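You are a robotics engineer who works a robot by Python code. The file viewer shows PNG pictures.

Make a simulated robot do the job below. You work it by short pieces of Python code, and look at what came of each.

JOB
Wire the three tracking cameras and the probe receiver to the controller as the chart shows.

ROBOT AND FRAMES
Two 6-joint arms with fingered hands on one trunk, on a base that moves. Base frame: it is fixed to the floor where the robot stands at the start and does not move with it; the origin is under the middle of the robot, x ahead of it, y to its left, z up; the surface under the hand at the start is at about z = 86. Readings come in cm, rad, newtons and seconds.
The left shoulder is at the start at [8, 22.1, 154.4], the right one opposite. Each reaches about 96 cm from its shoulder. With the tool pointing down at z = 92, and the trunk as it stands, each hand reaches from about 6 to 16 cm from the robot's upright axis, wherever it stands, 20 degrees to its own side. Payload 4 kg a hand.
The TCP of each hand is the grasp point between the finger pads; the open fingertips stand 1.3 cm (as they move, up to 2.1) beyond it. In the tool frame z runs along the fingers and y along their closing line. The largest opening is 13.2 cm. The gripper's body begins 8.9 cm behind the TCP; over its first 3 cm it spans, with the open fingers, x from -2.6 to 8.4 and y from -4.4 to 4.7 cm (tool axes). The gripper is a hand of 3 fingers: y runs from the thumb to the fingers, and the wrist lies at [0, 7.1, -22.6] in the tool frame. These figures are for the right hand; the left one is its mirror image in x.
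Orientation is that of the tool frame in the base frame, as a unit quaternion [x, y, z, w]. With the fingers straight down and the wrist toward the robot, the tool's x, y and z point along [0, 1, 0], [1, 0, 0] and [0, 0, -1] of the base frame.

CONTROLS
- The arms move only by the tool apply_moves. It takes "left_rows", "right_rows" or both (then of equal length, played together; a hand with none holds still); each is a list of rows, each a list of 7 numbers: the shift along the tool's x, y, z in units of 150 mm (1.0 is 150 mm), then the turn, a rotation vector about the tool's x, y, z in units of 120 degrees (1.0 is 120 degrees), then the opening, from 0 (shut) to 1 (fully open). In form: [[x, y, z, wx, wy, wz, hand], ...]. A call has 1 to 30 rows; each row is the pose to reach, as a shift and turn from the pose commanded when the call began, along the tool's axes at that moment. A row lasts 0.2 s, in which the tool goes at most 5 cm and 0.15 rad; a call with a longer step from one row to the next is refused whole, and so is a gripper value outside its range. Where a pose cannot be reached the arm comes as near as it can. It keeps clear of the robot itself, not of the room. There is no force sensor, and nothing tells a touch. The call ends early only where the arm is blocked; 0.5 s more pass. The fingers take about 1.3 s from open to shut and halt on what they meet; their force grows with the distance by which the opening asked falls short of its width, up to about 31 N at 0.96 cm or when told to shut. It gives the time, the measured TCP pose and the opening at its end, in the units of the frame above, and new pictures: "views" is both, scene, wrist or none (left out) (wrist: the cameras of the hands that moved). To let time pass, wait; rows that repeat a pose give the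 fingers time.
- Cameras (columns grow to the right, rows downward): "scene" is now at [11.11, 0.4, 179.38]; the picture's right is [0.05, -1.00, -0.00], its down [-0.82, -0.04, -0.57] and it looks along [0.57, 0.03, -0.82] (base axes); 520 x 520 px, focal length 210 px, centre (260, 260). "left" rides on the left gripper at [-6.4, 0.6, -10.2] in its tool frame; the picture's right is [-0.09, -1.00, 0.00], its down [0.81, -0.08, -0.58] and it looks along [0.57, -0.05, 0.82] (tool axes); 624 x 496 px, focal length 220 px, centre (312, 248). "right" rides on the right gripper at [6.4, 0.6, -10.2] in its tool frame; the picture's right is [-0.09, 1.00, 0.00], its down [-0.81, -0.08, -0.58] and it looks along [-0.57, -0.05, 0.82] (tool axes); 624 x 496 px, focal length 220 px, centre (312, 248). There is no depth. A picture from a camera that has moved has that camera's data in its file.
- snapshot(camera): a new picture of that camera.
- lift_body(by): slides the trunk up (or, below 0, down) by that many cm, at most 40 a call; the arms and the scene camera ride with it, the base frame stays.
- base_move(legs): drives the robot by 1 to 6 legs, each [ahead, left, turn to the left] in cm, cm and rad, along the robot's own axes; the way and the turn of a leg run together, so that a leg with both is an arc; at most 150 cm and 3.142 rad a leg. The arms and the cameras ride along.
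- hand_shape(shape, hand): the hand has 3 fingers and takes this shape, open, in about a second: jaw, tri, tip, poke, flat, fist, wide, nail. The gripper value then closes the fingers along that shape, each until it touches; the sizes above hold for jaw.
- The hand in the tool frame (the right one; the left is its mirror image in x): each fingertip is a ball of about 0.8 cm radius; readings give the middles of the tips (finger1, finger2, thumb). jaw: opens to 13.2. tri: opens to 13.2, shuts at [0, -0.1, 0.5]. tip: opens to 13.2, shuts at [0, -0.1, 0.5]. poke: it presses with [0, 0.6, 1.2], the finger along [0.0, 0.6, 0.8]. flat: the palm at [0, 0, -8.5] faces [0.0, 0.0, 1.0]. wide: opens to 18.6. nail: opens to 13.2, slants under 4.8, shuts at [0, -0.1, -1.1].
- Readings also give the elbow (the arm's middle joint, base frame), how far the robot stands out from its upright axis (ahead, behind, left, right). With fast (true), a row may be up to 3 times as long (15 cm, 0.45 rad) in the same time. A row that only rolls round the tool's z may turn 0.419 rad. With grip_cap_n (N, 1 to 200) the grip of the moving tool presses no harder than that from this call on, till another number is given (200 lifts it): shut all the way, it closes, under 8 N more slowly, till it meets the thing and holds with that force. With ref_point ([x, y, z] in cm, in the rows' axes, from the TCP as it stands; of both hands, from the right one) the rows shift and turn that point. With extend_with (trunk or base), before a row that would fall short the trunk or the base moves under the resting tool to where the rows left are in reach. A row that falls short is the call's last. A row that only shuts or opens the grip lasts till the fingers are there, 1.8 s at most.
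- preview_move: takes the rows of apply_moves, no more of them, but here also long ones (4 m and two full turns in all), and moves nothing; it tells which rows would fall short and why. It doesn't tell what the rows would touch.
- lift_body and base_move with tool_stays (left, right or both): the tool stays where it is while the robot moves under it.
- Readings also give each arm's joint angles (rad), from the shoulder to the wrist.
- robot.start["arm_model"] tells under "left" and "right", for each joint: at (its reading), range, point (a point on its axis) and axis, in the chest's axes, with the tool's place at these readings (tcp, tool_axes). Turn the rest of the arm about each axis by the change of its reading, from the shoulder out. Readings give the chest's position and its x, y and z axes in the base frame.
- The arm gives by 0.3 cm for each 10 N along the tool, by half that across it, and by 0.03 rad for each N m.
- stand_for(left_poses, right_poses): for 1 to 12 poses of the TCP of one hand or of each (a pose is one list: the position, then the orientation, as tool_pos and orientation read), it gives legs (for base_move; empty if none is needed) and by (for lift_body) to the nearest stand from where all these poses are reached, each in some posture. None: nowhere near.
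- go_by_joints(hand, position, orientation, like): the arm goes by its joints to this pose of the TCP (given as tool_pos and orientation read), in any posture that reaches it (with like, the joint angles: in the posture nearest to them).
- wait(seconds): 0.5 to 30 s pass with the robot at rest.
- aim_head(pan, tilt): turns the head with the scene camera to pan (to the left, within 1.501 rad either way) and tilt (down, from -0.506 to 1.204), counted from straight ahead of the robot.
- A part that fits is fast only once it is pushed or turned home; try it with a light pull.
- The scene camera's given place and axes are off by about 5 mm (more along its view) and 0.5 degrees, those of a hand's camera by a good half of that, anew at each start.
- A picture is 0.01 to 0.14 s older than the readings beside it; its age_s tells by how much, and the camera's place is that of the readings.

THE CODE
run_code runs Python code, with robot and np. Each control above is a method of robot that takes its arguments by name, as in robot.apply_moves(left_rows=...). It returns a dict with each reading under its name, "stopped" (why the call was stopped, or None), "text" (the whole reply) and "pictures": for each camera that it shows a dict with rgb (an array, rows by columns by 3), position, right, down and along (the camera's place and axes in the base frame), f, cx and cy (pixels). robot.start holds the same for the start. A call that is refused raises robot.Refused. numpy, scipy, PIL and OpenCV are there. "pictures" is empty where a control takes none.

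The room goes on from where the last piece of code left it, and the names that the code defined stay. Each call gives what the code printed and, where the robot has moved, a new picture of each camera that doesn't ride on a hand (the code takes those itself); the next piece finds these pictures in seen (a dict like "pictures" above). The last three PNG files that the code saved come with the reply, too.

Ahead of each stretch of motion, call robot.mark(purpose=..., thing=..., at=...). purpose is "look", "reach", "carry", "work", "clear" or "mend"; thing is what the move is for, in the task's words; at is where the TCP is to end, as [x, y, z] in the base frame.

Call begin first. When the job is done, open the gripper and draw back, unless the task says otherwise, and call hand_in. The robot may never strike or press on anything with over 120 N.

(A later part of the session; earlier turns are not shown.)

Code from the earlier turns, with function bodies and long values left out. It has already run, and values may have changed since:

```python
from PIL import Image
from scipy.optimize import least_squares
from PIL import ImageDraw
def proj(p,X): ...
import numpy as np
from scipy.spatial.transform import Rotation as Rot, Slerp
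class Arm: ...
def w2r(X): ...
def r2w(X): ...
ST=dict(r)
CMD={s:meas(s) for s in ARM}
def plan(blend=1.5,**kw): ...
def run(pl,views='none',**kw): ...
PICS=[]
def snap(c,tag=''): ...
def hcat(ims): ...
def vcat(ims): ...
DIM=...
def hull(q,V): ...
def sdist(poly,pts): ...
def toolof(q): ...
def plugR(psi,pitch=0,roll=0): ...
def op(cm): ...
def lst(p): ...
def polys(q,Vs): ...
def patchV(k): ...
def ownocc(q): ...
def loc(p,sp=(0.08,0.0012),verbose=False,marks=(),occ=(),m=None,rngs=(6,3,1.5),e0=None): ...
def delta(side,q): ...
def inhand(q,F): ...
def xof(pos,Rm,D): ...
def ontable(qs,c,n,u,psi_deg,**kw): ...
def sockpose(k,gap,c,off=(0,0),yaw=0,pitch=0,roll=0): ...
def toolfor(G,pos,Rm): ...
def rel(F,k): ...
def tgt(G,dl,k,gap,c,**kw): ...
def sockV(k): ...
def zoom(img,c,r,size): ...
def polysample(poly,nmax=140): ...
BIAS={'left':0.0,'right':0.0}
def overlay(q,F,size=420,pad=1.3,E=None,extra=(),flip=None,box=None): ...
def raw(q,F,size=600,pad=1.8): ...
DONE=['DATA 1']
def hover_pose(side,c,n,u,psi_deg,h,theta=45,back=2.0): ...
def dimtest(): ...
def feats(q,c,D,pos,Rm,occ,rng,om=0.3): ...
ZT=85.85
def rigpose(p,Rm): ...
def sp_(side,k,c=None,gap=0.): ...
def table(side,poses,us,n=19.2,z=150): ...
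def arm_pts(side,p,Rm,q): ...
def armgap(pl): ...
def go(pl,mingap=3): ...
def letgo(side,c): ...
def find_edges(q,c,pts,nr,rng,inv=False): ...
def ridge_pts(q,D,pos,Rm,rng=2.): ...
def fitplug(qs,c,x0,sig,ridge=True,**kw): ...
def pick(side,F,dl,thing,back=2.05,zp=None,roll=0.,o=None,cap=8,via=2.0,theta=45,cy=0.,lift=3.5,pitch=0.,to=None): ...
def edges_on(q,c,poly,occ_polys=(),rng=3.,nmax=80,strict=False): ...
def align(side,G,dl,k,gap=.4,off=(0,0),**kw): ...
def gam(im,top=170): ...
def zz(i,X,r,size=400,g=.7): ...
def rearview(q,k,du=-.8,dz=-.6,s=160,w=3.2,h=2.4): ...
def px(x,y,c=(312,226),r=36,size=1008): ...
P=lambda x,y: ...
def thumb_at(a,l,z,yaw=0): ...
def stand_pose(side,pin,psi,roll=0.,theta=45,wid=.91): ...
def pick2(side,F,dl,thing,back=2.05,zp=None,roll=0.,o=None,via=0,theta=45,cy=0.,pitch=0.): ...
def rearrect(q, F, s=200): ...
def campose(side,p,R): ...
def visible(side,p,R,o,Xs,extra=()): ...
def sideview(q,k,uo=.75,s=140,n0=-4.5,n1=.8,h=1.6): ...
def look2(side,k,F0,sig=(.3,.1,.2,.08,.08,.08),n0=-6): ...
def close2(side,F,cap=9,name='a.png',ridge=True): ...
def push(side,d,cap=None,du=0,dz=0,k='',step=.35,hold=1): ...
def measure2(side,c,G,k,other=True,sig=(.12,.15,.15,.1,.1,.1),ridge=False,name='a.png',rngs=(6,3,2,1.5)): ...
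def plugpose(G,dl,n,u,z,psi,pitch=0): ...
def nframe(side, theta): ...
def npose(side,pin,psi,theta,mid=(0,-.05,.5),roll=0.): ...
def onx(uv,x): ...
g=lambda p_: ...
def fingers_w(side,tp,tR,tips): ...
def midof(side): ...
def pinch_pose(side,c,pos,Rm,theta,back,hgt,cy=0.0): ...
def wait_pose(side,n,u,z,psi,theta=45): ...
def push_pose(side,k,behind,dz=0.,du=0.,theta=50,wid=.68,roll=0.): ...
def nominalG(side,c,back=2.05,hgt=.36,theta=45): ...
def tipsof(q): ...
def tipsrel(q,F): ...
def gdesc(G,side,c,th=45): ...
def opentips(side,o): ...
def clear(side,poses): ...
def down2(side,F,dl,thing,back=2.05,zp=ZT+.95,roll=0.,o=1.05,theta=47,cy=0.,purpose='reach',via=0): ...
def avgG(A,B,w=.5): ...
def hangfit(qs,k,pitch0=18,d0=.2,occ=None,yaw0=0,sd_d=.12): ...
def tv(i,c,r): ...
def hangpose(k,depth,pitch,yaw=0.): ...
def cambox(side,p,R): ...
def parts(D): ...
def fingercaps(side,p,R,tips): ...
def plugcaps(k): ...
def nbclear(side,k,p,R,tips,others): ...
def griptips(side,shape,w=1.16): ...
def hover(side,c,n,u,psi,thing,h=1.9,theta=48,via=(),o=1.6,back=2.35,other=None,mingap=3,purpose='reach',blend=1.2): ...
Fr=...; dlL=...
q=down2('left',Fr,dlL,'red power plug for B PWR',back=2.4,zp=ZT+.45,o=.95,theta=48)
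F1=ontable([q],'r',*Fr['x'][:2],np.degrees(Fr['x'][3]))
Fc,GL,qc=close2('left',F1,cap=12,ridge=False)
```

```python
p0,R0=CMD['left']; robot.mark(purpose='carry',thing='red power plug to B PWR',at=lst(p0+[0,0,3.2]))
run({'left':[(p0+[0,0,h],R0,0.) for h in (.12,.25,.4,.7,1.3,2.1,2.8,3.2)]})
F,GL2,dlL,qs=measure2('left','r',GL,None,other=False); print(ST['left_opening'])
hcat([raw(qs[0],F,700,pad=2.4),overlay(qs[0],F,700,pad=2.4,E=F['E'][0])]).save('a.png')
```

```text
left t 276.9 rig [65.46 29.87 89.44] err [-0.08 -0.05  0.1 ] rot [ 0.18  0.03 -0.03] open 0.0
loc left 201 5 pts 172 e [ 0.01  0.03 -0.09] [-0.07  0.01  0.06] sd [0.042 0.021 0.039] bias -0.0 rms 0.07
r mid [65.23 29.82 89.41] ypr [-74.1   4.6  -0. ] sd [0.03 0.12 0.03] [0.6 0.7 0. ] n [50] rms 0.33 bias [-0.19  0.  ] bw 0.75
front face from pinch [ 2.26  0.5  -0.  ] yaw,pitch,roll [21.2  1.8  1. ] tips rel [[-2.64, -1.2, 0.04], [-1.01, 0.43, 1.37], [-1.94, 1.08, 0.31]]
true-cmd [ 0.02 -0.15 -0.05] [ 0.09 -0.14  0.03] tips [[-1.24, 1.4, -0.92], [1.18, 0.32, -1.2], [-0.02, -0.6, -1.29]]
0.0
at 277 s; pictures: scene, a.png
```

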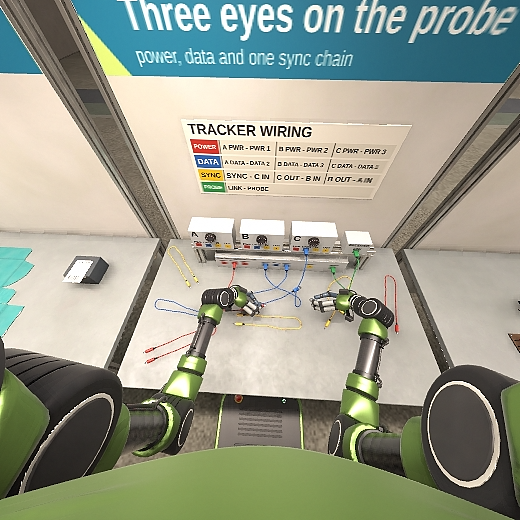

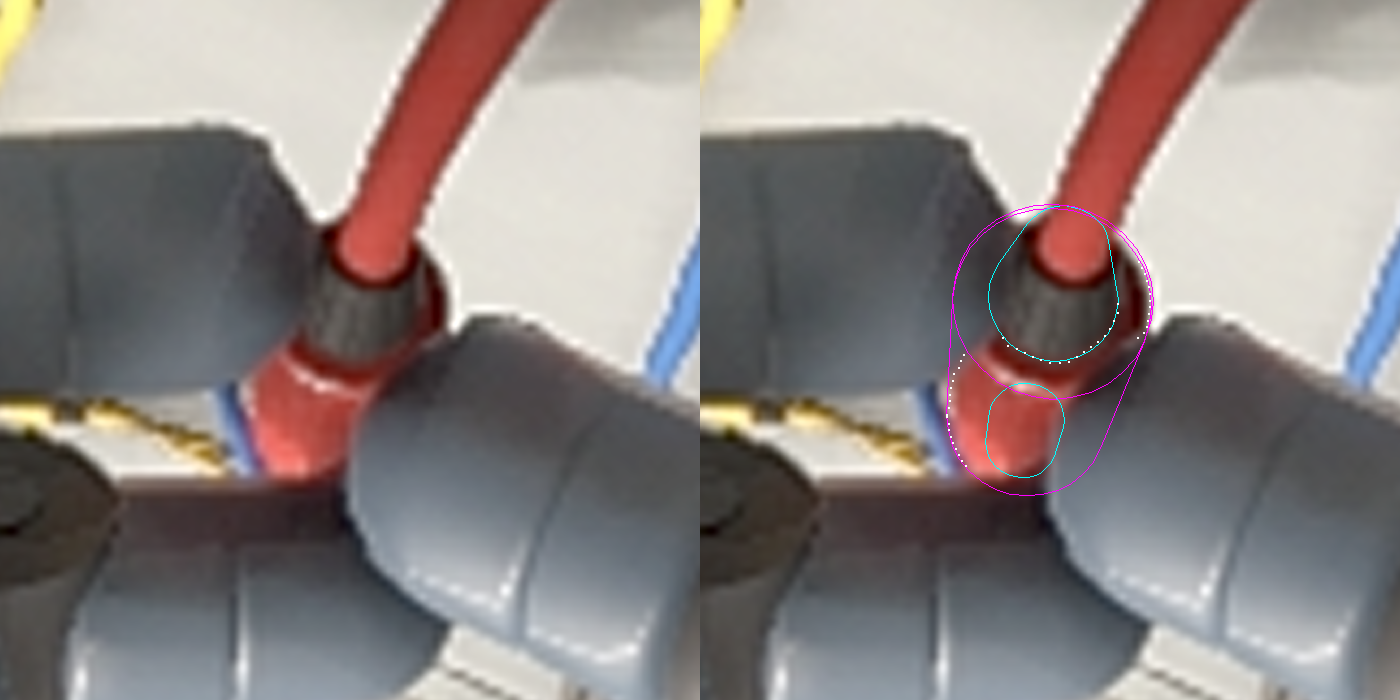

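```python
k='B PWR'
print(nbclear('left',k,*tgt(GL2,dlL,k,-.92,'r'),ST['left_fingertips'],DONE))
w=[(*plugpose(GL2,dlL,70,32,97,-48),0.,.6),(*plugpose(GL2,dlL,78.5,35.8,102.3,-10),0.,.6),(*tgt(GL2,dlL,k,2.4,'r'),0.,.5),(*tgt(GL2,dlL,k,.9,'r'),0.,.25)]
pl=plan(blend=1.5,left=w); print(clear('left',pl['left'][::2]))
robot.mark(purpose='carry',thing='red power plug to B PWR',at=lst(w[-1][0]))
r=go(pl)
if r: F,GL3,dlL,qs=measure2('left','r',GL2,k)
```

```text
({}, 'panel', 0.17)
('max n', [71.2, 71.7, 72.2, 72.6, 73.5, 74.4, 76.4, 78.5, 81.8, 84.2], 'min z', [3.04, 5.53, 8.14, 10.48, 11.78, 13.04, 14.3, 15.49, 15.93, 16.06])
left rows 20 min margin [1.54 0.99 0.61 2.27 0.48 0.55] max step 0.12 end q [-0.32  0.18  0.    1.72 -0.59 -1.52 -0.95]
arm gap 19.3
left t 281.4 rig [ 83.25  37.09 102.6 ] err [ 0.01  0.11 -0.07] rot [ 0.27  0.24 -0.08] open 0.0
loc left 202 12 pts 559 e [ 0.04  0.02 -0.14] [ 0.02 -0.01  0.07] sd [0.003 0.006 0.005] bias 0.06 rms 0.14
loc right 203 9 pts 224 e [-0.08  0.09  0.02] [0.03 0.07 0.06] sd [0.023 0.028 0.043] bias -0.11 rms 0.21
r mid [ 83.42  36.95 102.73] ypr [5.  5.7 0.3] sd [0.08 0.02 0.02] [1.2 1.2 0. ] n [35, 15] rms 0.3 bias [-0.31  0.12] bw 0.75
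tip-socket [-0.65  0.63  0.21] ypr [5.  5.7 0.3]
front face from pinch [2.23 0.77 0.21] yaw,pitch,roll [26.1  7.7  0.8] tips rel [[-2.84, -1.22, 0.12], [-0.94, 0.26, 1.26], [-1.91, 0.99, 0.31]]
true-cmd [ 0.2   0.15 -0.13] [0.34 0.04 0.06] tips [[-1.24, 1.4, -0.92], [1.18, 0.32, -1.2], [-0.02, -0.6, -1.29]]
at 281 s; pictures: scene, a.png
```

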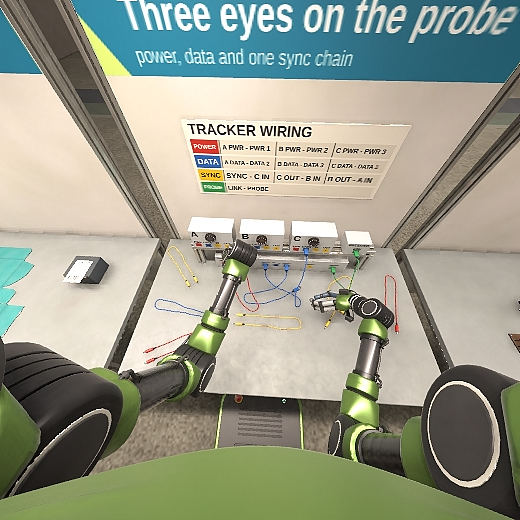

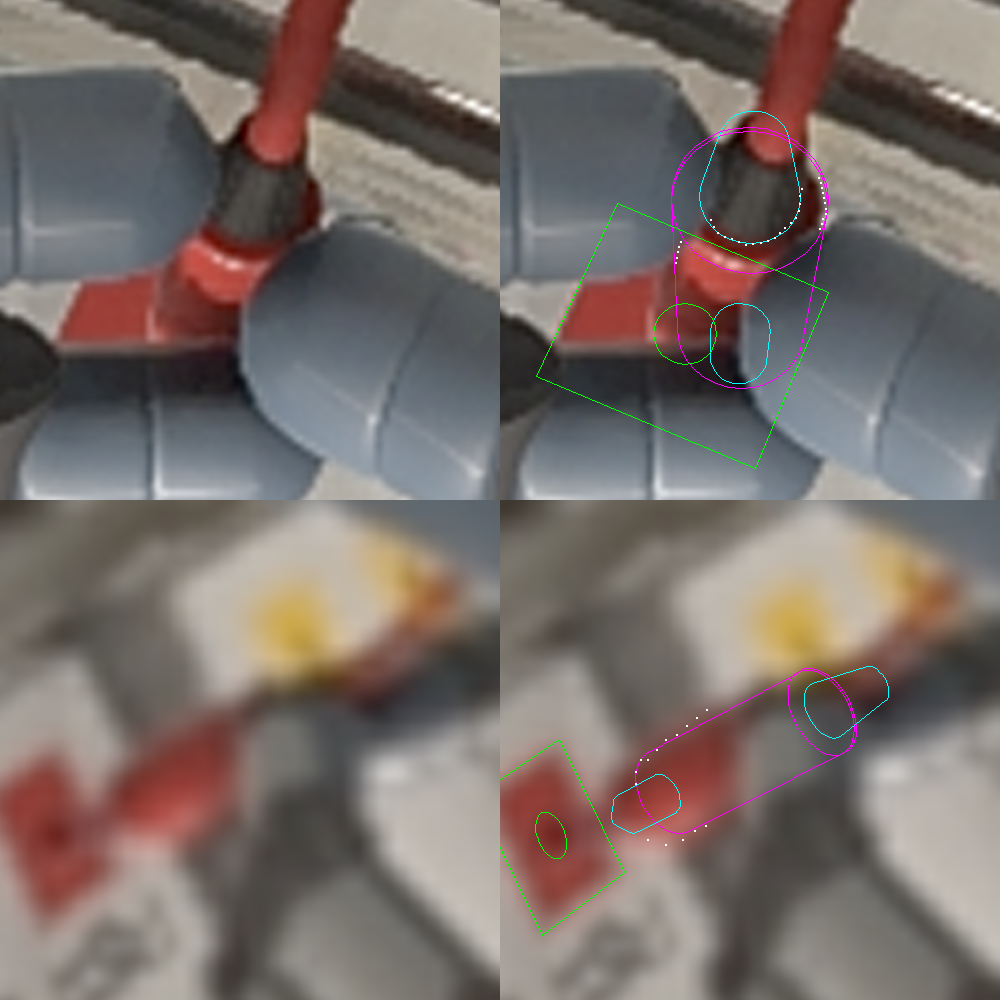

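```python
q,q2=qs; c0=np.array([308.,243.]); rr=26
def zg(q_,c,r,size=800,g=.6,F=None,ex=(),grid=True):
    im=zoom((255*(q_['rgb']/255.)**g).astype(np.uint8),np.array(c,float),r,size); d=ImageDraw.Draw(im); s=size/2/r
    T=lambda P_:[tuple(p) for p in (np.array(P_)-c)*s+size/2]
    if grid:
        for v in range(int(c[0]-r)+1,int(c[0]+r)+1):
            if v%5==0: x=(v-c[0])*s+size/2; d.line([x,0,x,8],fill=(255,255,0)); d.text((x+2,8),str(v),fill=(255,255,0))
        for v in range(int(c[1]-r)+1,int(c[1]+r)+1):
            if v%5==0: y=(v-c[1])*s+size/2; d.line([0,y,8,y],fill=(255,255,0)); d.text((10,y-5),str(v),fill=(255,255,0))
    if F is not None:
        for kk,v in parts(F['D']).items():
            if kk!='cord': h=T(hull(q_,v@F['R'].T+F['pos'])); d.line(h+h[:1],fill=(255,0,255) if kk in('body','rear') else (0,255,255))
    for V in ex: h=T(hull(q_,V)); d.line(h+h[:1],fill=(0,255,0))
    return im
def Fof(q_,G,c):
    tp,tR=toolof(q_); pos=tp+tR@G[0]; Rm=tR@G[1]; return dict(pos=pos,R=Rm,D=DIM[c],c=c,x=xof(pos,Rm,DIM[c]))
q1=loc(PICS[201],sp=(.15,.002))
vcat([hcat([zg(q1,c0,rr),zg(q,c0,rr)]),hcat([zg(q1,c0,rr,F=Fof(q1,GL2,'r')),zg(q,c0,rr,F=Fof(q,GL2,'r'),ex=[sockV(k),patchV(k)])])]).save('a.png')
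```

```text
at 281 s; pictures: a.png
```

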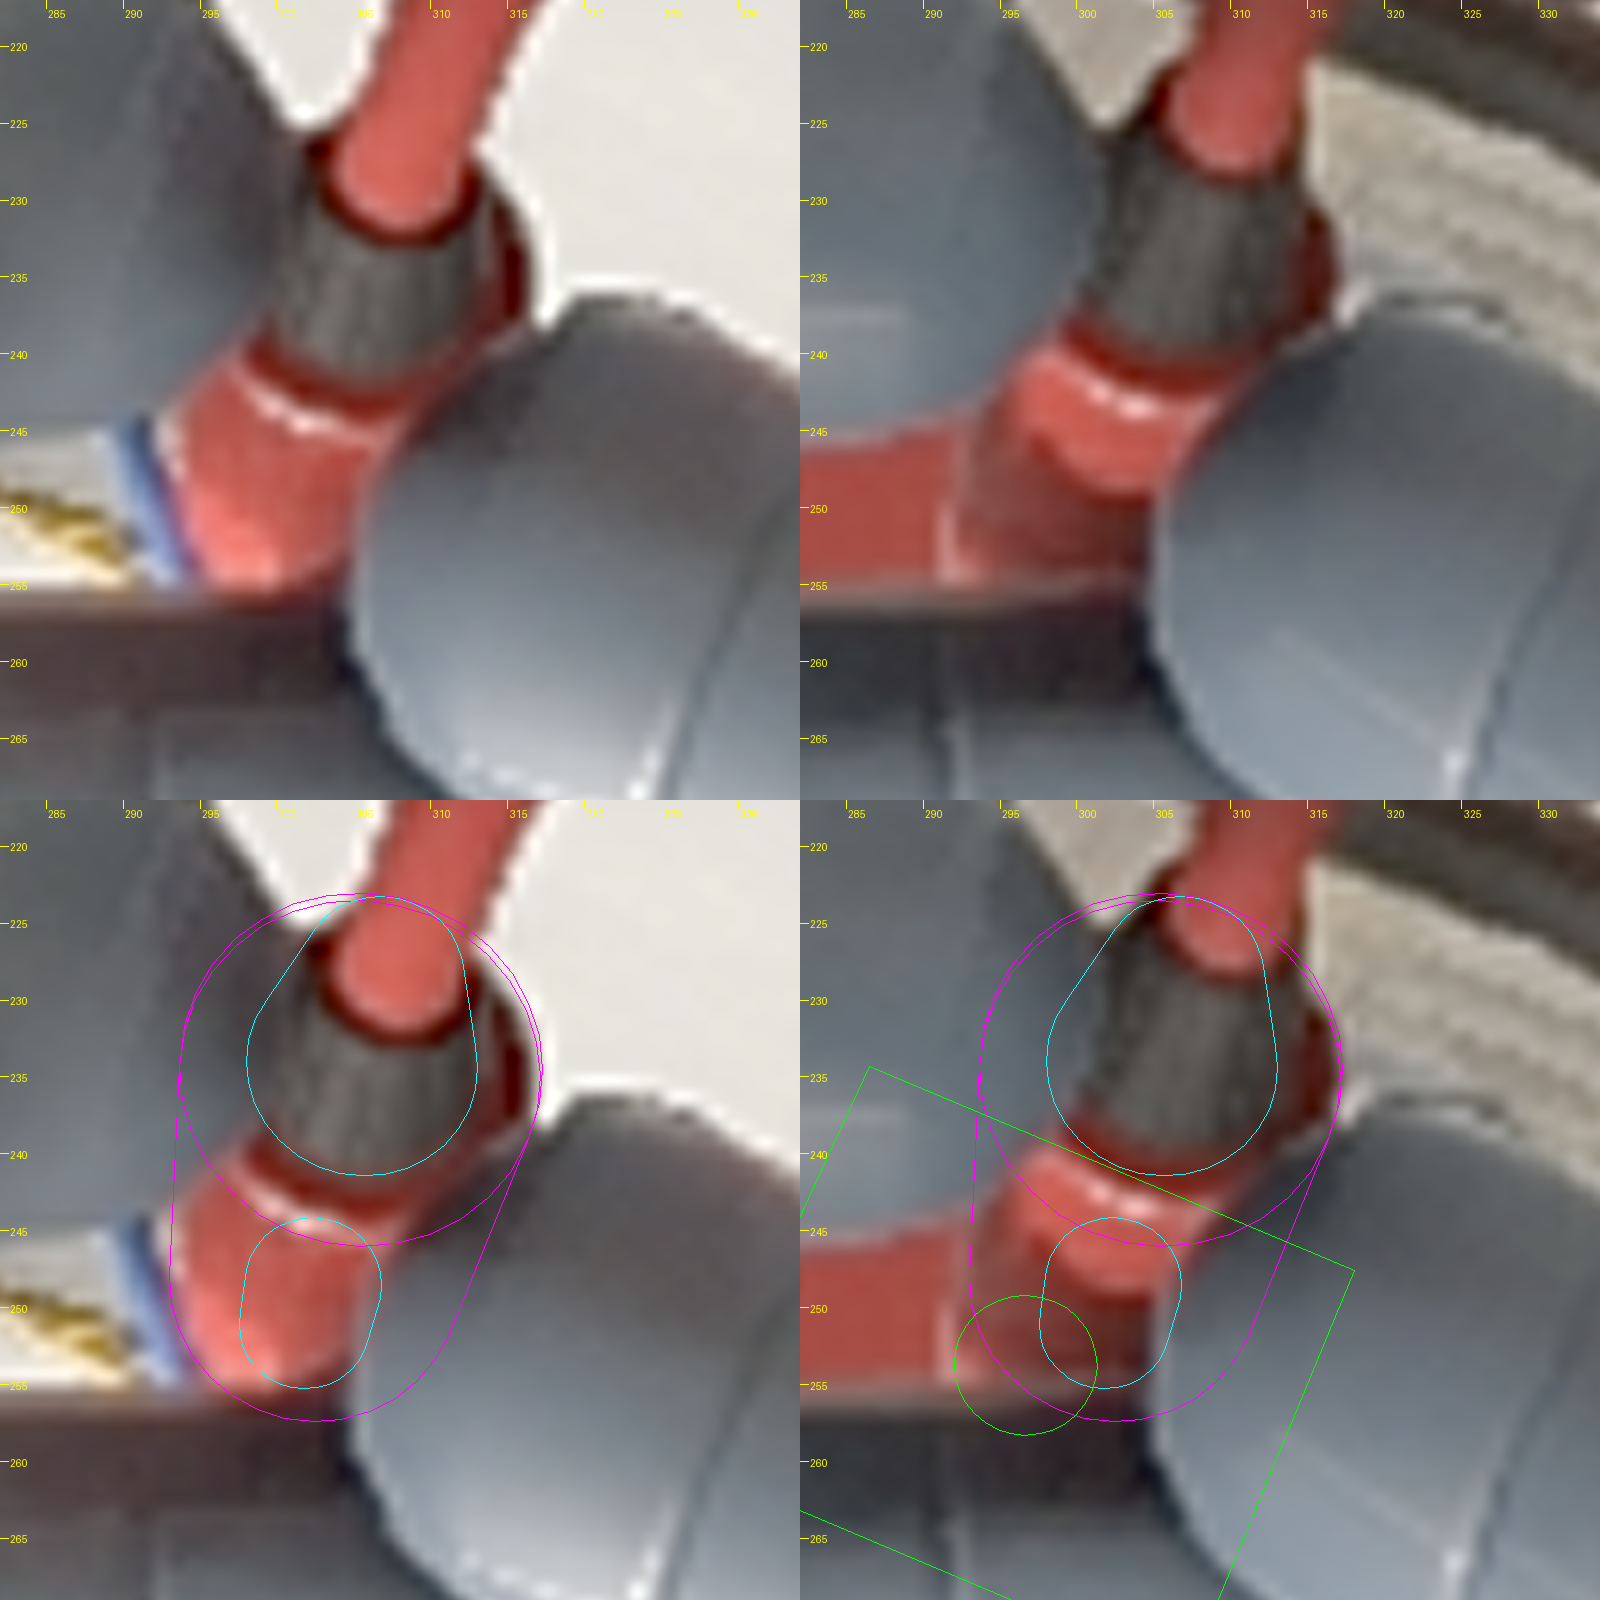

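```python
from scipy.ndimage import map_coordinates, gaussian_filter1d
def gedge(q_,pts,nr,rng,chan,sign=-1,thr=12):
    A=q_['rgb'].astype(float)@np.array(chan,float); t=np.arange(-rng-1.5,rng+1.51,.25); out=[]
    for p_,n_ in zip(pts,nr):
        v=map_coordinates(A,[p_[1]+t*n_[1],p_[0]+t*n_[0]],order=1,mode='nearest'); g=sign*gaussian_filter1d(v,2.,order=1)*4; g[abs(t)>rng]=-1e9; i=int(g.argmax())
        if g[i]>thr and g[i-1]>-1e8 and g[i+1]>-1e8: out.append(p_+n_*(t[i]+.25*.5*(g[i-1]-g[i+1])/(g[i-1]-2*g[i]+g[i+1])))
    return np.array(out).reshape(-1,2)
def ringV(D,rc=None,bl=None):
    a=np.arange(32)*np.pi/16; rc=D.get('rc',.22) if rc is None else rc; bl=D.get('bl2',.88) if bl is None else bl
    return np.c_[np.full(32,-D['L']-bl),rc*np.cos(a),rc*np.sin(a)]
def ringpts(q_,D,pos,Rm,rng):
    h=hull(q_,ringV(D)@Rm.T+pos); pts,nr=polysample(h,28); a,b=proj(q_,np.array([[-D['L']-2,0,0],[-D['L'],0,0]])@Rm.T+pos); d=(b-a)/np.linalg.norm(b-a)
    m=nr@d>.05; return gedge(q_,pts[m],nr[m],rng,(1,0,0),thr=15)
cal=[]
for i,(n_,u_,ps) in ((164,(82.1,34.8,-57.5)),(165,(82.1,34.8,-57.5)),(161,(82.1,34.8,-57.5)),(198,(65.4,29.75,-95.3)),(157,(82.1,34.8,-57.5))):
    q_=loc(PICS[i],sp=(.15,.002)); F_=ontable([q_],'r',n_,u_,ps,verbose=False); cal.append((q_,F_))
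for it in range(3):
    E_=[ringpts(q_,DIM['r'],F_['pos'],F_['R'],2.5) for q_,F_ in cal]
    so=least_squares(lambda y:np.concatenate([sdist(hull(q_,ringV(DIM['r'],*y)@F_['R'].T+F_['pos']),e) for (q_,F_),e in zip(cal,E_)]),[.22,.88],loss='soft_l1',f_scale=.3)
    DIM['r']['rc'],DIM['r']['bl2']=so.x; print(so.x.round(3),so.fun.std().round(2),[len(e) for e in E_])
ims=[]
for (q_,F_),e in zip(cal,E_):
    V=ringV(DIM['r'])@F_['R'].T+F_['pos']; c=proj(q_,V).mean(0); im=zg(q_,c,14,380,ex=[V],grid=False); d=ImageDraw.Draw(im)
    for v in (e-c)*380/28+190: d.ellipse((v[0]-2,v[1]-2,v[0]+2,v[1]+2),fill=(255,255,255))
    ims.append(im)
hcat(ims).save('a.png')
```

```text
[0.171 0.953] 0.44 [13, 14, 7, 13, 13]
[0.162 0.944] 0.53 [14, 14, 12, 14, 13]
[0.167 0.952] 0.52 [14, 13, 11, 12, 13]
at 281 s; pictures: a.png
```

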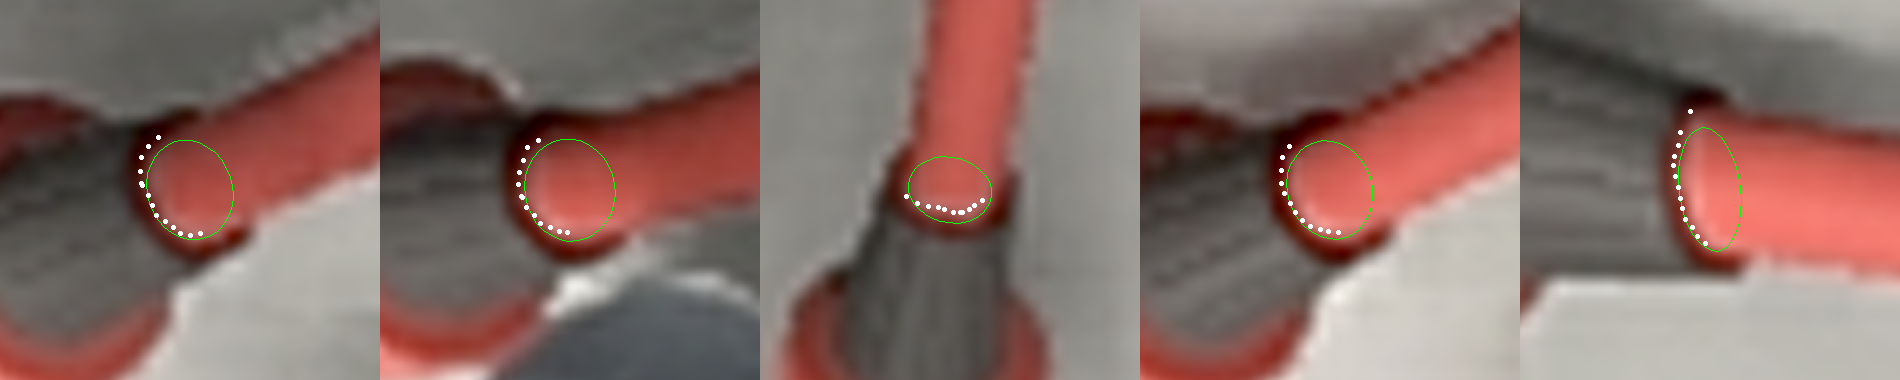

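```python
def lum_pts(q_,pairs,rng=1.5,sign=-1,chan=(.3,.5,.2)):
    P=np.array(pairs,float); n=P[:,2:]/np.linalg.norm(P[:,2:],axis=1)[:,None]; return gedge(q_,P[:,:2],n,rng,chan,sign,thr=3)
def fit3(qs,c,G,occ,sig=(.1,.08,.08,.1,.15),man=None,rngs=(5,3,2,1.5),back=2.3,ring=.8,side_w=1.,verbose=True,F0=None):
    """pose of a round plug; prior: turns about the pinch point"""
    D=DIM[c]; F0=F0 or Fof(qs[0],G,c); piv=w2r(F0['pos']-F0['R'][:,0]*back); x0=np.r_[piv,F0['x'][3:5],BIAS['left'],BIAS['right']]; sg=np.r_[sig,.12,.15]; x=x0.copy()
    def un(x): Rm=plugR(x[3],x[4]); return r2w(x[:3])+Rm[:,0]*back,Rm
    for rng in rngs:
        pos,Rm=un(x); E=[feats(q_,c,D,pos,Rm,o_,rng) for q_,o_ in zip(qs,occ)]; RP=ringpts(qs[0],D,pos,Rm,min(rng,3.5)) if ring else np.zeros((0,2))
        def f(y):
            x=x0+y*sg; pos,Rm=un(x); V={kk:v@Rm.T+pos for kk,v in parts(D).items()}; r=[]
            for i,(q_,fe) in enumerate(zip(qs,E)):
                for kk,e in fe: r.append((sdist(hull(q_,V[kk]),e)-(x[5 if q_['cam']=='left' else 6] if kk=='body' else 0))/.5*(side_w if i else 1))
            if len(RP): r.append(sdist(hull(qs[0],ringV(D)@Rm.T+pos+[0,0,-.03]),RP)/(ring*2))
            for i,kk,e,s_ in (man or []): r.append(sdist(hull(qs[i],V[kk]),np.array(e,float))/s_)
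            return np.concatenate(r+[y*1.5])
        so=least_squares(f,(x-x0)/sg,loss='soft_l1',f_scale=1.5 if rng>2 else 1.); x=x0+so.x*sg
    pos,Rm=un(x); cov=np.linalg.inv(so.jac.T@so.jac)*np.outer(sg,sg); L=back+D['nl']; J=np.array([[1,0,0,0,0],[0,1,0,L,0],[0,0,1,0,L]]); sd=np.sqrt(np.diag(J@cov[:5,:5]@J.T))
    EE=[np.vstack([e for kk,e in fe]+[np.zeros((0,2))]+([RP] if i==0 else [])+[np.array(m[2],float) for m in (man or []) if m[0]==i]) for i,fe in enumerate(E)]
    F=dict(pos=pos,R=Rm,D=D,c=c,x=xof(pos,Rm,D),E=EE,sd=sd)
    if verbose: print('pivot shift',(x[:3]-x0[:3]).round(2),'yaw,pitch',np.degrees(x[3:5]).round(1),'tip sd',sd.round(3),'n',[len(e) for e in EE],'rms',round(float(so.fun[:-7].std()*.5),2))
    return F
def keeproll(q_,F,G):
    G2=inhand(q_,F); a,b=G[1][:,0],G2[1][:,0]; ax=np.cross(a,b); return G2[0],Rot.from_rotvec(ax/max(np.linalg.norm(ax),1e-9)*np.arcsin(np.linalg.norm(ax))).as_matrix()@G[1]
def view3(qs,F,k=None,name='a.png',size=750,pad=1.5):
    ex=[sockV(k),patchV(k)] if k else []; rows=[]
    for q_,e in zip(qs,F['E']):
        uv=proj(q_,np.vstack([v@F['R'].T+F['pos'] for kk,v in parts(F['D']).items() if kk!='cord'])); c=(uv.max(0)+uv.min(0))/2; r=max((uv.max(0)-uv.min(0)).max()/2*pad,11)
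        im=zg(q_,c,r,size,F=F,ex=ex); d=ImageDraw.Draw(im)
        for v in (e-c)*size/2/r+size/2: d.ellipse((v[0]-1.5,v[1]-1.5,v[0]+1.5,v[1]+1.5),fill=(255,255,255))
        rows.append(hcat([zg(q_,c,r,size),im]))
    vcat(rows).save(name)
oc=ownocc(q); occ=[oc,oc+ownocc(q2)]
man=[(0,'body',[(293,245.5),(292.6,247.5),(292.5,250),(292.8,252),(293.6,254.3)],.5),(0,'boot',[(314.6,225),(314.5,227),(314.4,229),(303.2,224.2),(304.5,222.5)],.8)]
for m_,rg in ((man,.8),(man[:1],.8),(man[:1],0)):
    F=fit3(qs,'r',GL2,occ,man=m_,ring=rg); print(rel(F,k))
F=fit3(qs,'r',GL2,occ,man=man[:1]); view3(qs,F,k)
```

```text
pivot shift [ 0.08  0.04 -0.03] yaw,pitch [1.1 5.8] tip sd [0.074 0.038 0.05 ] n [60, 15] rms 0.38
('tip-socket', array([-0.66,  0.39,  0.22]), 'ypr', array([1.1, 5.8, 0. ]))
pivot shift [ 0.08  0.03 -0.03] yaw,pitch [1.1 5.8] tip sd [0.074 0.038 0.051] n [56, 15] rms 0.42
('tip-socket', array([-0.66,  0.39,  0.22]), 'ypr', array([1.1, 5.8, 0. ]))
pivot shift [ 0.08  0.04 -0.03] yaw,pitch [1.4 5.8] tip sd [0.078 0.048 0.058] n [42, 15] rms 0.44
('tip-socket', array([-0.65,  0.41,  0.22]), 'ypr', array([ 1.4,  5.8, -0. ]))
pivot shift [ 0.08  0.03 -0.03] yaw,pitch [1.1 5.8] tip sd [0.074 0.038 0.051] n [56, 15] rms 0.42
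at 281 s; pictures: a.png
```

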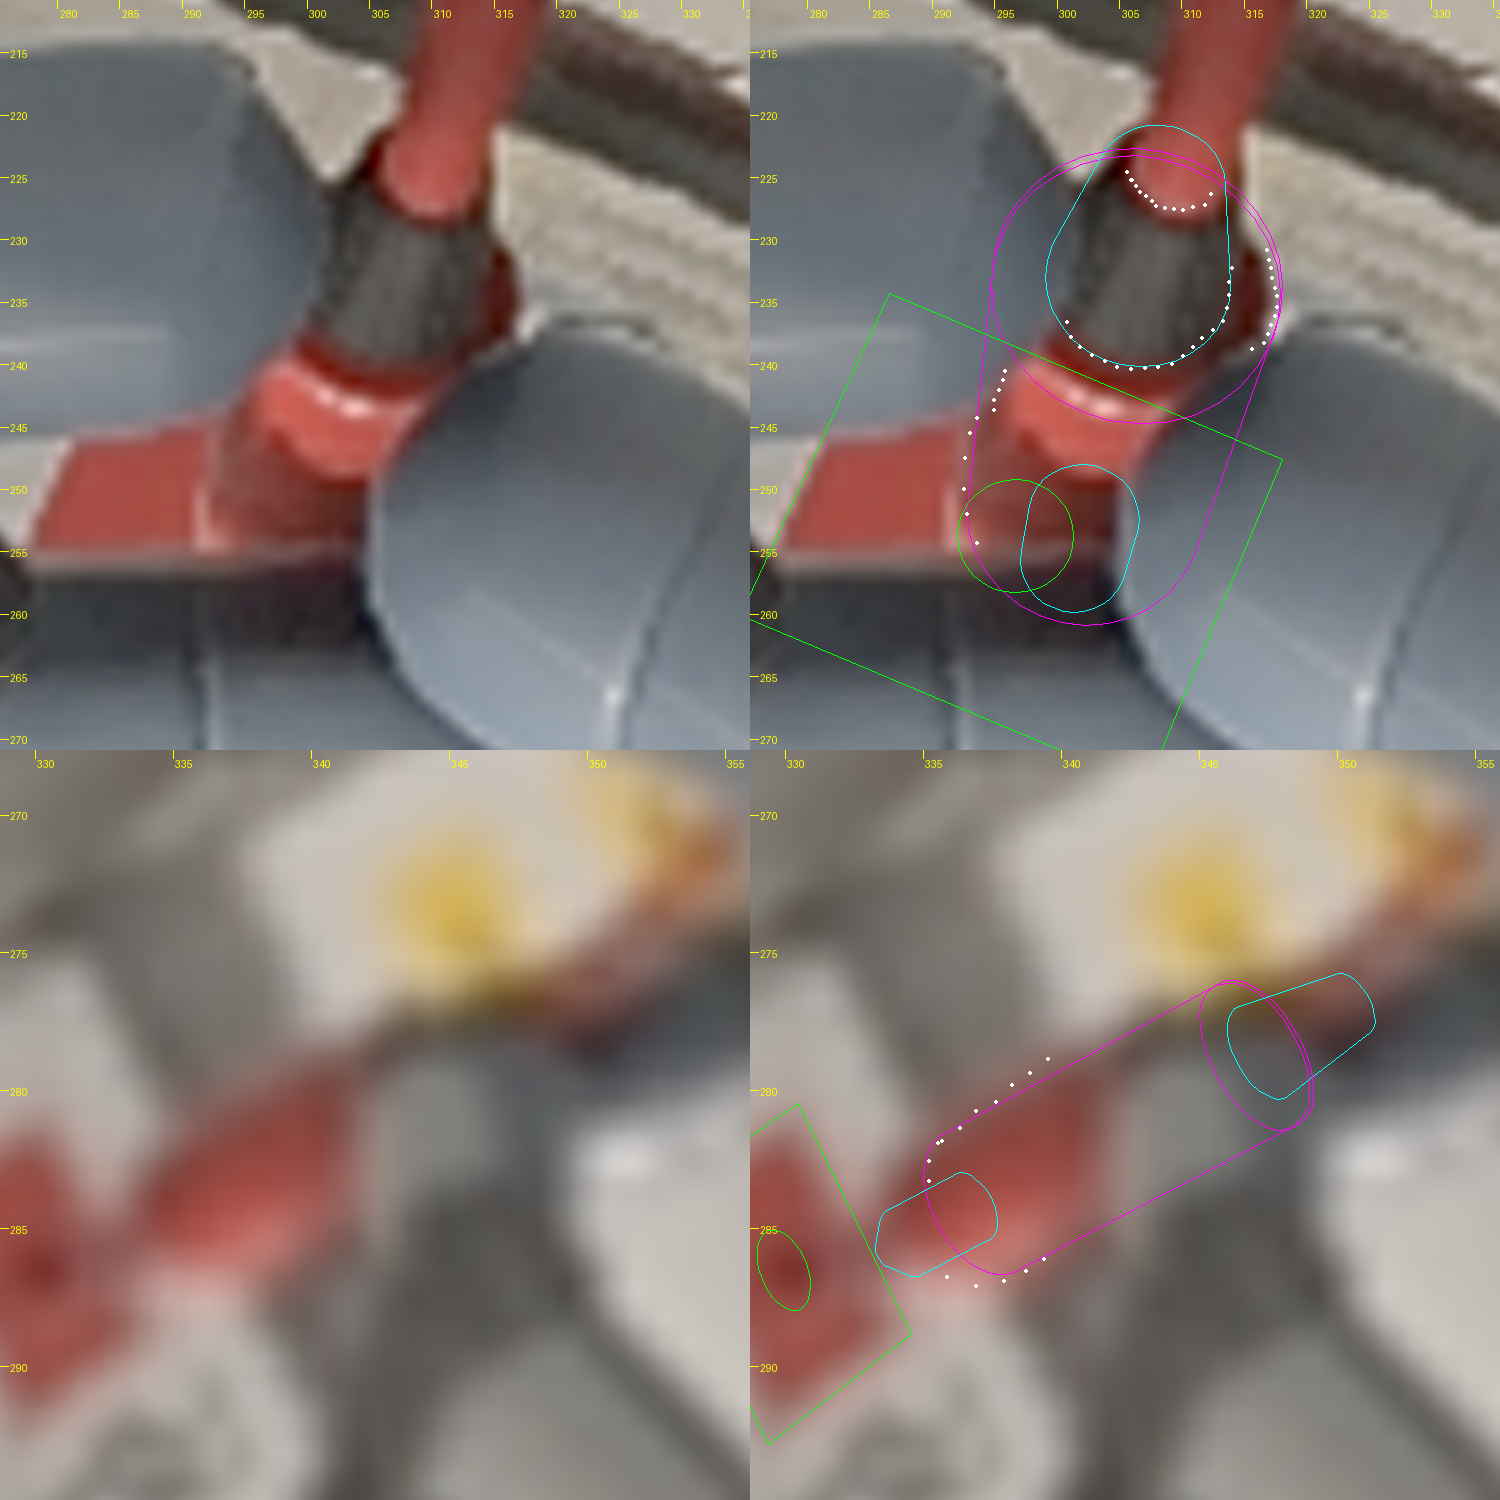

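```python
GL3=keeproll(q,F,GL2); dlL=delta('left',q)
print(nbclear('left',k,*toolfor(GL3,*sockpose(k,-.92,'r')),ST['left_fingertips'],DONE))
align('left',GL3,dlL,k,gap=.3,off=(.03,0))
def m3(side,c,G,k,other=True,man=None,name='a.png',**kw):
    o='left' if side=='right' else 'right'; q=loc(snap(side),sp=(.15,.002)); oc=ownocc(q); qs=[q]; occ=[oc]
    if other: q2=loc(snap(o),sp=(.15,.002),occ=oc); qs.append(q2); occ.append(oc+ownocc(q2))
    F=fit3(qs,c,G,occ,man=man,**kw); G2=keeproll(q,F,G); d=delta(side,q)
    if k: print(*rel(F,k),'| if unmoved in hand',rel(Fof(q,G,c),k)[1])
    print(*gdesc(G2,side,c),'tips rel',tipsrel(q,F).round(2).tolist()); print('true-cmd',w2r(d[0]).round(2),'tips',q['st'][side+'_fingertips'])
    view3(qs,F,k,name); return F,G2,d,qs
F,GL4,dlL,qs=m3('left','r',GL3,k,sig=(.05,.04,.04,.03,.05))
```

```text
({}, 'panel', 0.08)
left t 282.7 rig [ 83.4   36.55 102.71] err [-0.18 -0.12  0.02] rot [ 0.07 -0.1  -0.09] open 0.0
pivot shift [ 0.01  0.01 -0.02] yaw,pitch [0.4 0.3] tip sd [0.032 0.046 0.047] n [48, 15] rms 0.35
tip-socket [-0.48 -0.12  0.13] ypr [0.4 0.3 0. ] | if unmoved in hand [-0.49 -0.16  0.13]
front face from pinch [2.28 0.62 0.2 ] yaw,pitch,roll [22.8  7.9  0.8] tips rel [[-2.76, -1.23, 0.13], [-0.94, 0.36, 1.27], [-1.96, 1.03, 0.32]]
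true-cmd [ 0.01 -0.04  0.  ] tips [[-1.24, 1.4, -0.92], [1.18, 0.32, -1.2], [-0.02, -0.6, -1.29]]
at 283 s; pictures: scene, a.png
```

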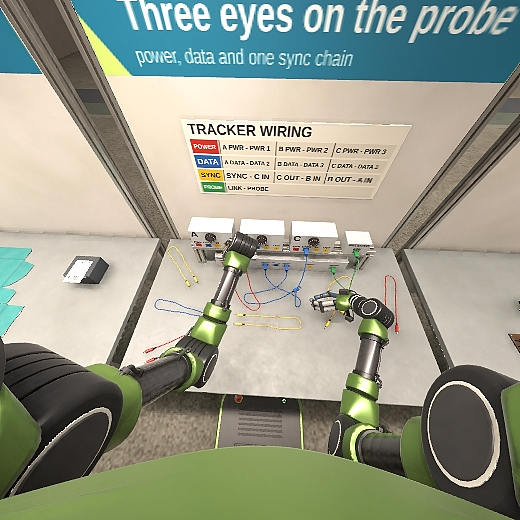

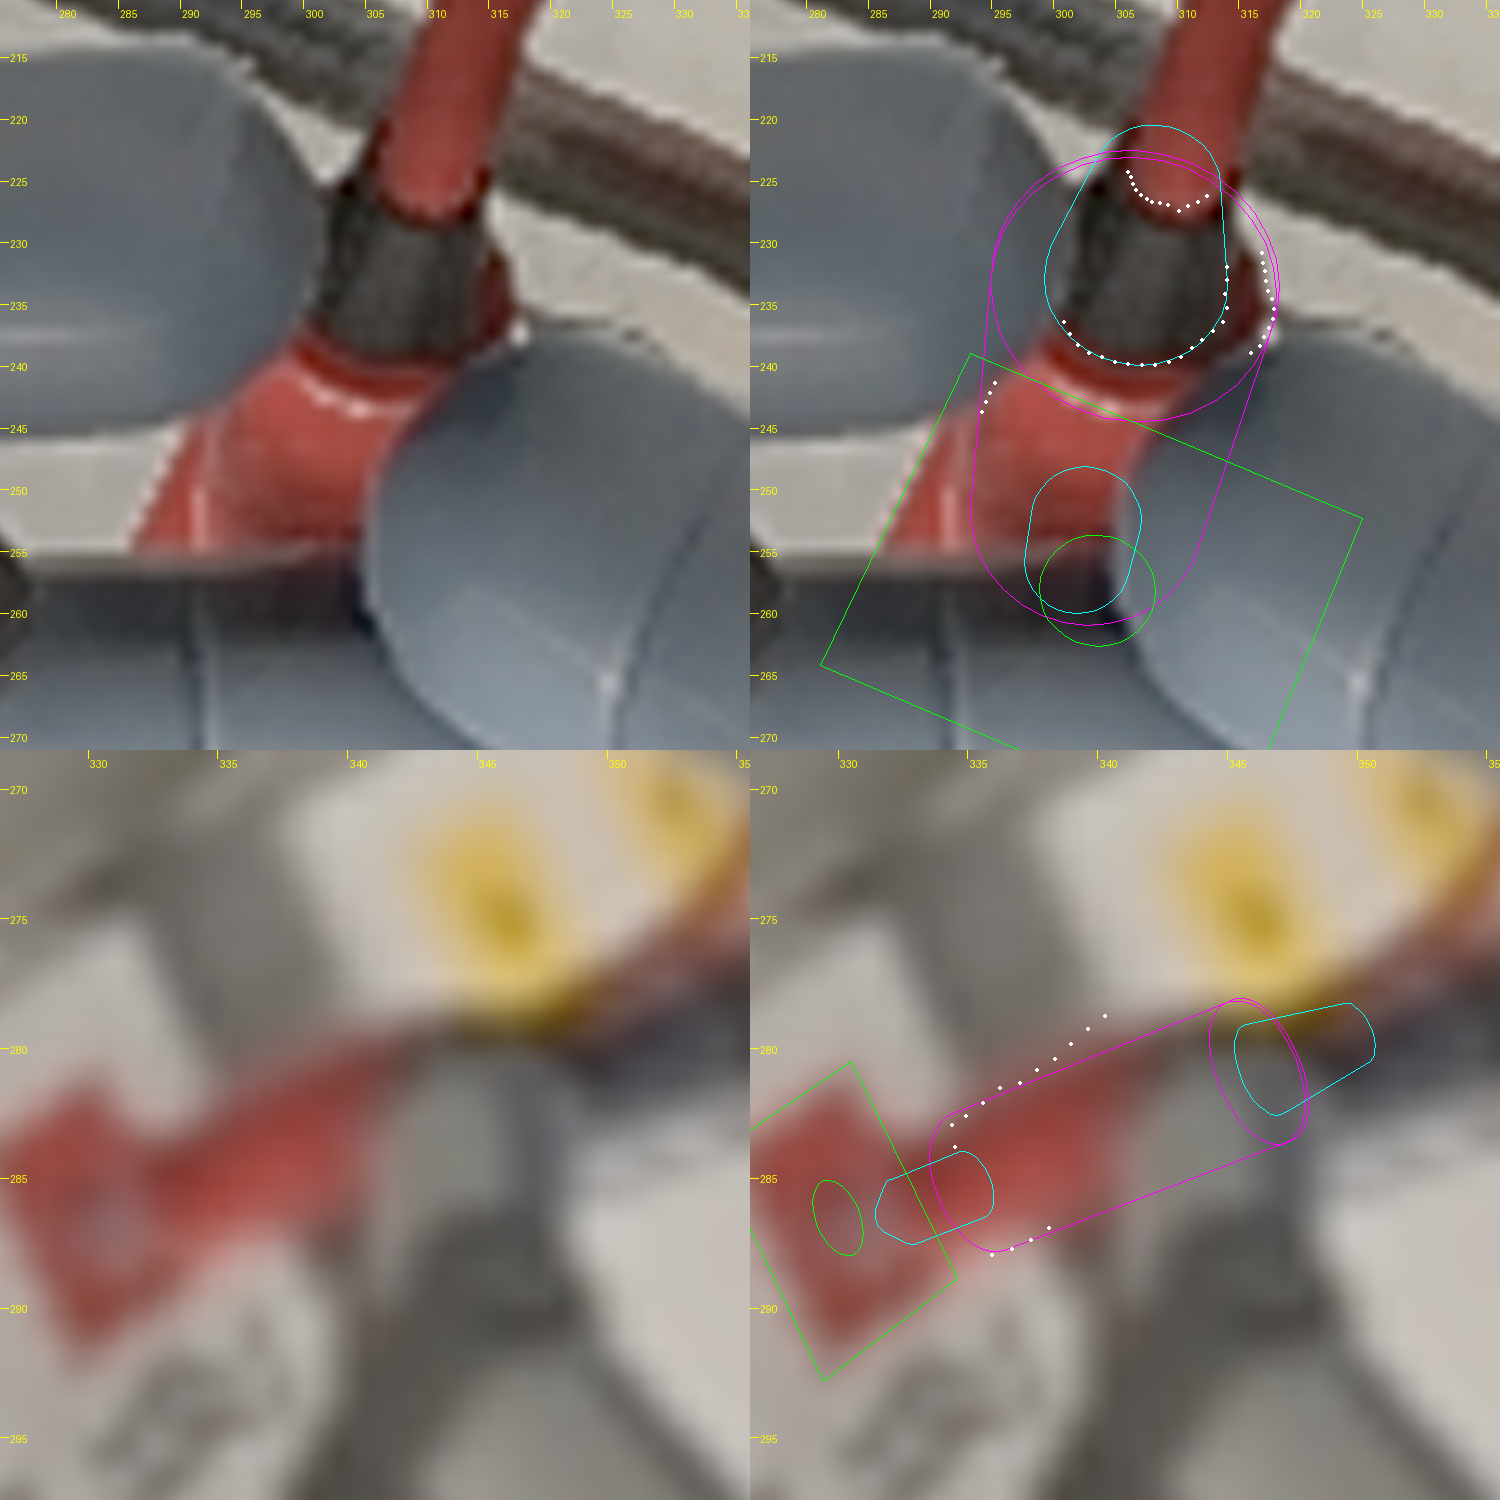

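```python
q,q2=qs; oc=ownocc(q); occ=[oc,oc+ownocc(q2)]
_feats_old=feats
def feats(q_,c,D,pos,Rm,occ,rng,om=0.3):
    out=_feats_old(q_,c,D,pos,Rm,occ,rng,om)
    if D['box'] or not len(occ): return out
    # drop outline points of a round plug that lie on a fingertip's edge, away from the rear face
    ps=[p for p in polys(q_,occ) if len(p)>2]; res=[]; rear=hull(q_,parts(D)['rear']@Rm.T+pos)
    for kk,e in out:
        if kk=='body' and np.linalg.norm(q_['position']-pos)<18:
            d=np.min([sdist(p,e) for p in ps],0); e=e[(d>.8)|((abs(sdist(rear,e))<1.2)&(d>-1.))]
        if len(e): res.append((kk,e))
    return res
man=[(0,'body',[(292.3,245.5),(291.7,248),(291.2,250.5),(291.1,252.5),(291.3,254.5)],.35)]
F=fit3(qs,'r',GL3,occ,man=man); print(rel(F,k)); view3(qs,F,k); GL4=keeproll(q,F,GL3); print(*gdesc(GL4,'left','r'),tipsrel(q,F).round(2).tolist())
```

```text
pivot shift [ 0.24 -0.02 -0.08] yaw,pitch [-2.   2.8] tip sd [0.104 0.026 0.044] n [51, 16] rms 0.41
('tip-socket', array([-0.26, -0.28,  0.2 ]), 'ypr', array([-2. ,  2.8,  0. ]))
front face from pinch [2.53 0.59 0.27] yaw,pitch,roll [20.4 10.4  1.2] [[-2.93, -1.22, 0.23], [-1.13, 0.44, 1.29], [-2.21, 1.07, 0.38]]
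at 283 s; pictures: a.png
```

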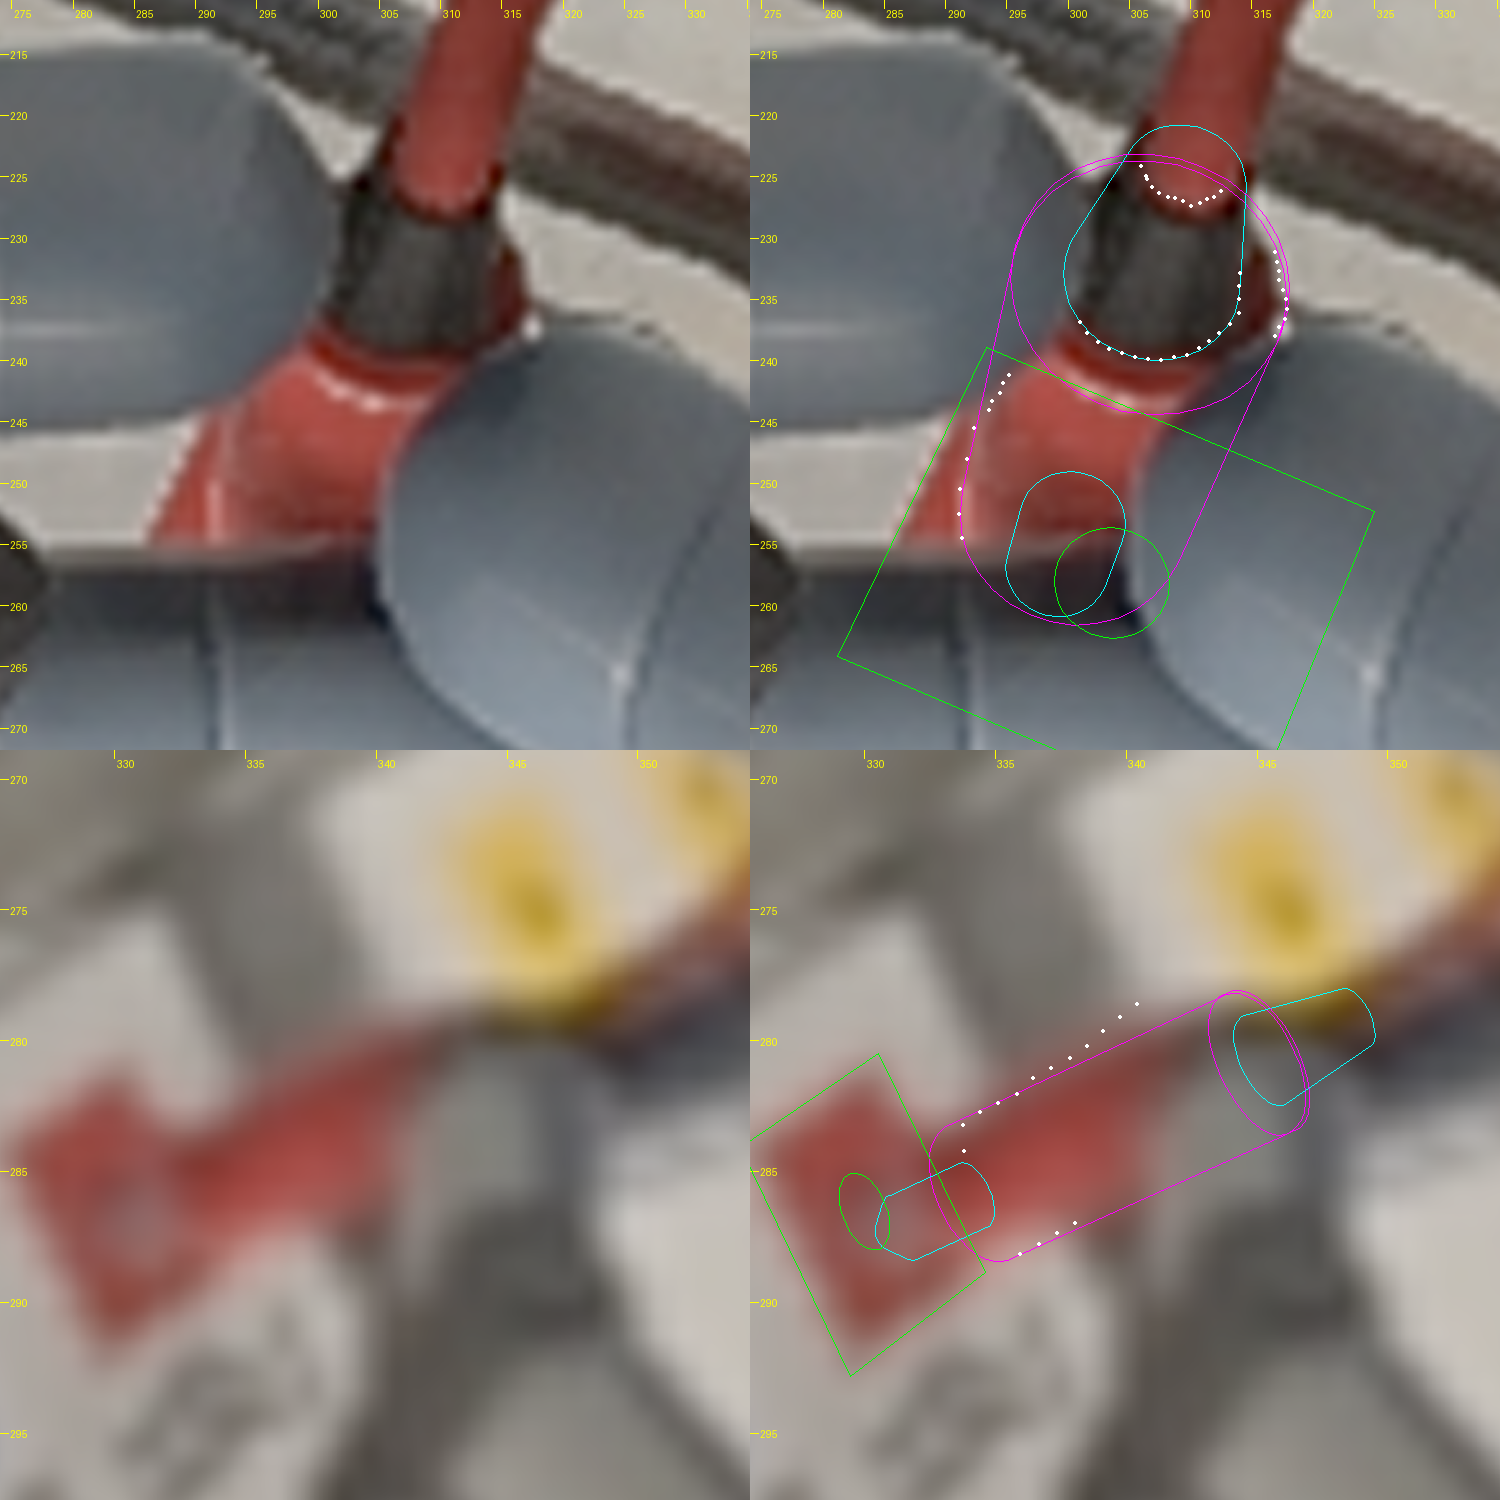

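```python
align('left',GL4,dlL,k,gap=.22,off=(0,.03),yaw=np.radians(-1),pitch=np.radians(1.5))
F,GL5,dlL,qs=m3('left','r',GL4,k,sig=(.05,.04,.04,.03,.05),man=man)
```

```text
left t 283.4 rig [ 83.68  36.76 102.71] err [ 0.08 -0.15  0.13] rot [-0.18 -0.29 -0.26] open 0.0
pivot shift [-0.01 -0.02 -0.04] yaw,pitch [-1.1  2.2] tip sd [0.032 0.021 0.039] n [50, 14] rms 0.34
tip-socket [-0.16 -0.09  0.07] ypr [-1.1  2.2 -0. ] | if unmoved in hand [-0.15 -0.07  0.07]
front face from pinch [2.53 0.57 0.25] yaw,pitch,roll [20.3 11.   1.2] tips rel [[-2.91, -1.21, 0.27], [-1.11, 0.46, 1.31], [-2.2, 1.08, 0.42]]
true-cmd [ 0.08 -0.11  0.03] tips [[-1.24, 1.4, -0.92], [1.18, 0.32, -1.2], [-0.02, -0.6, -1.29]]
at 284 s; pictures: scene, a.png
```

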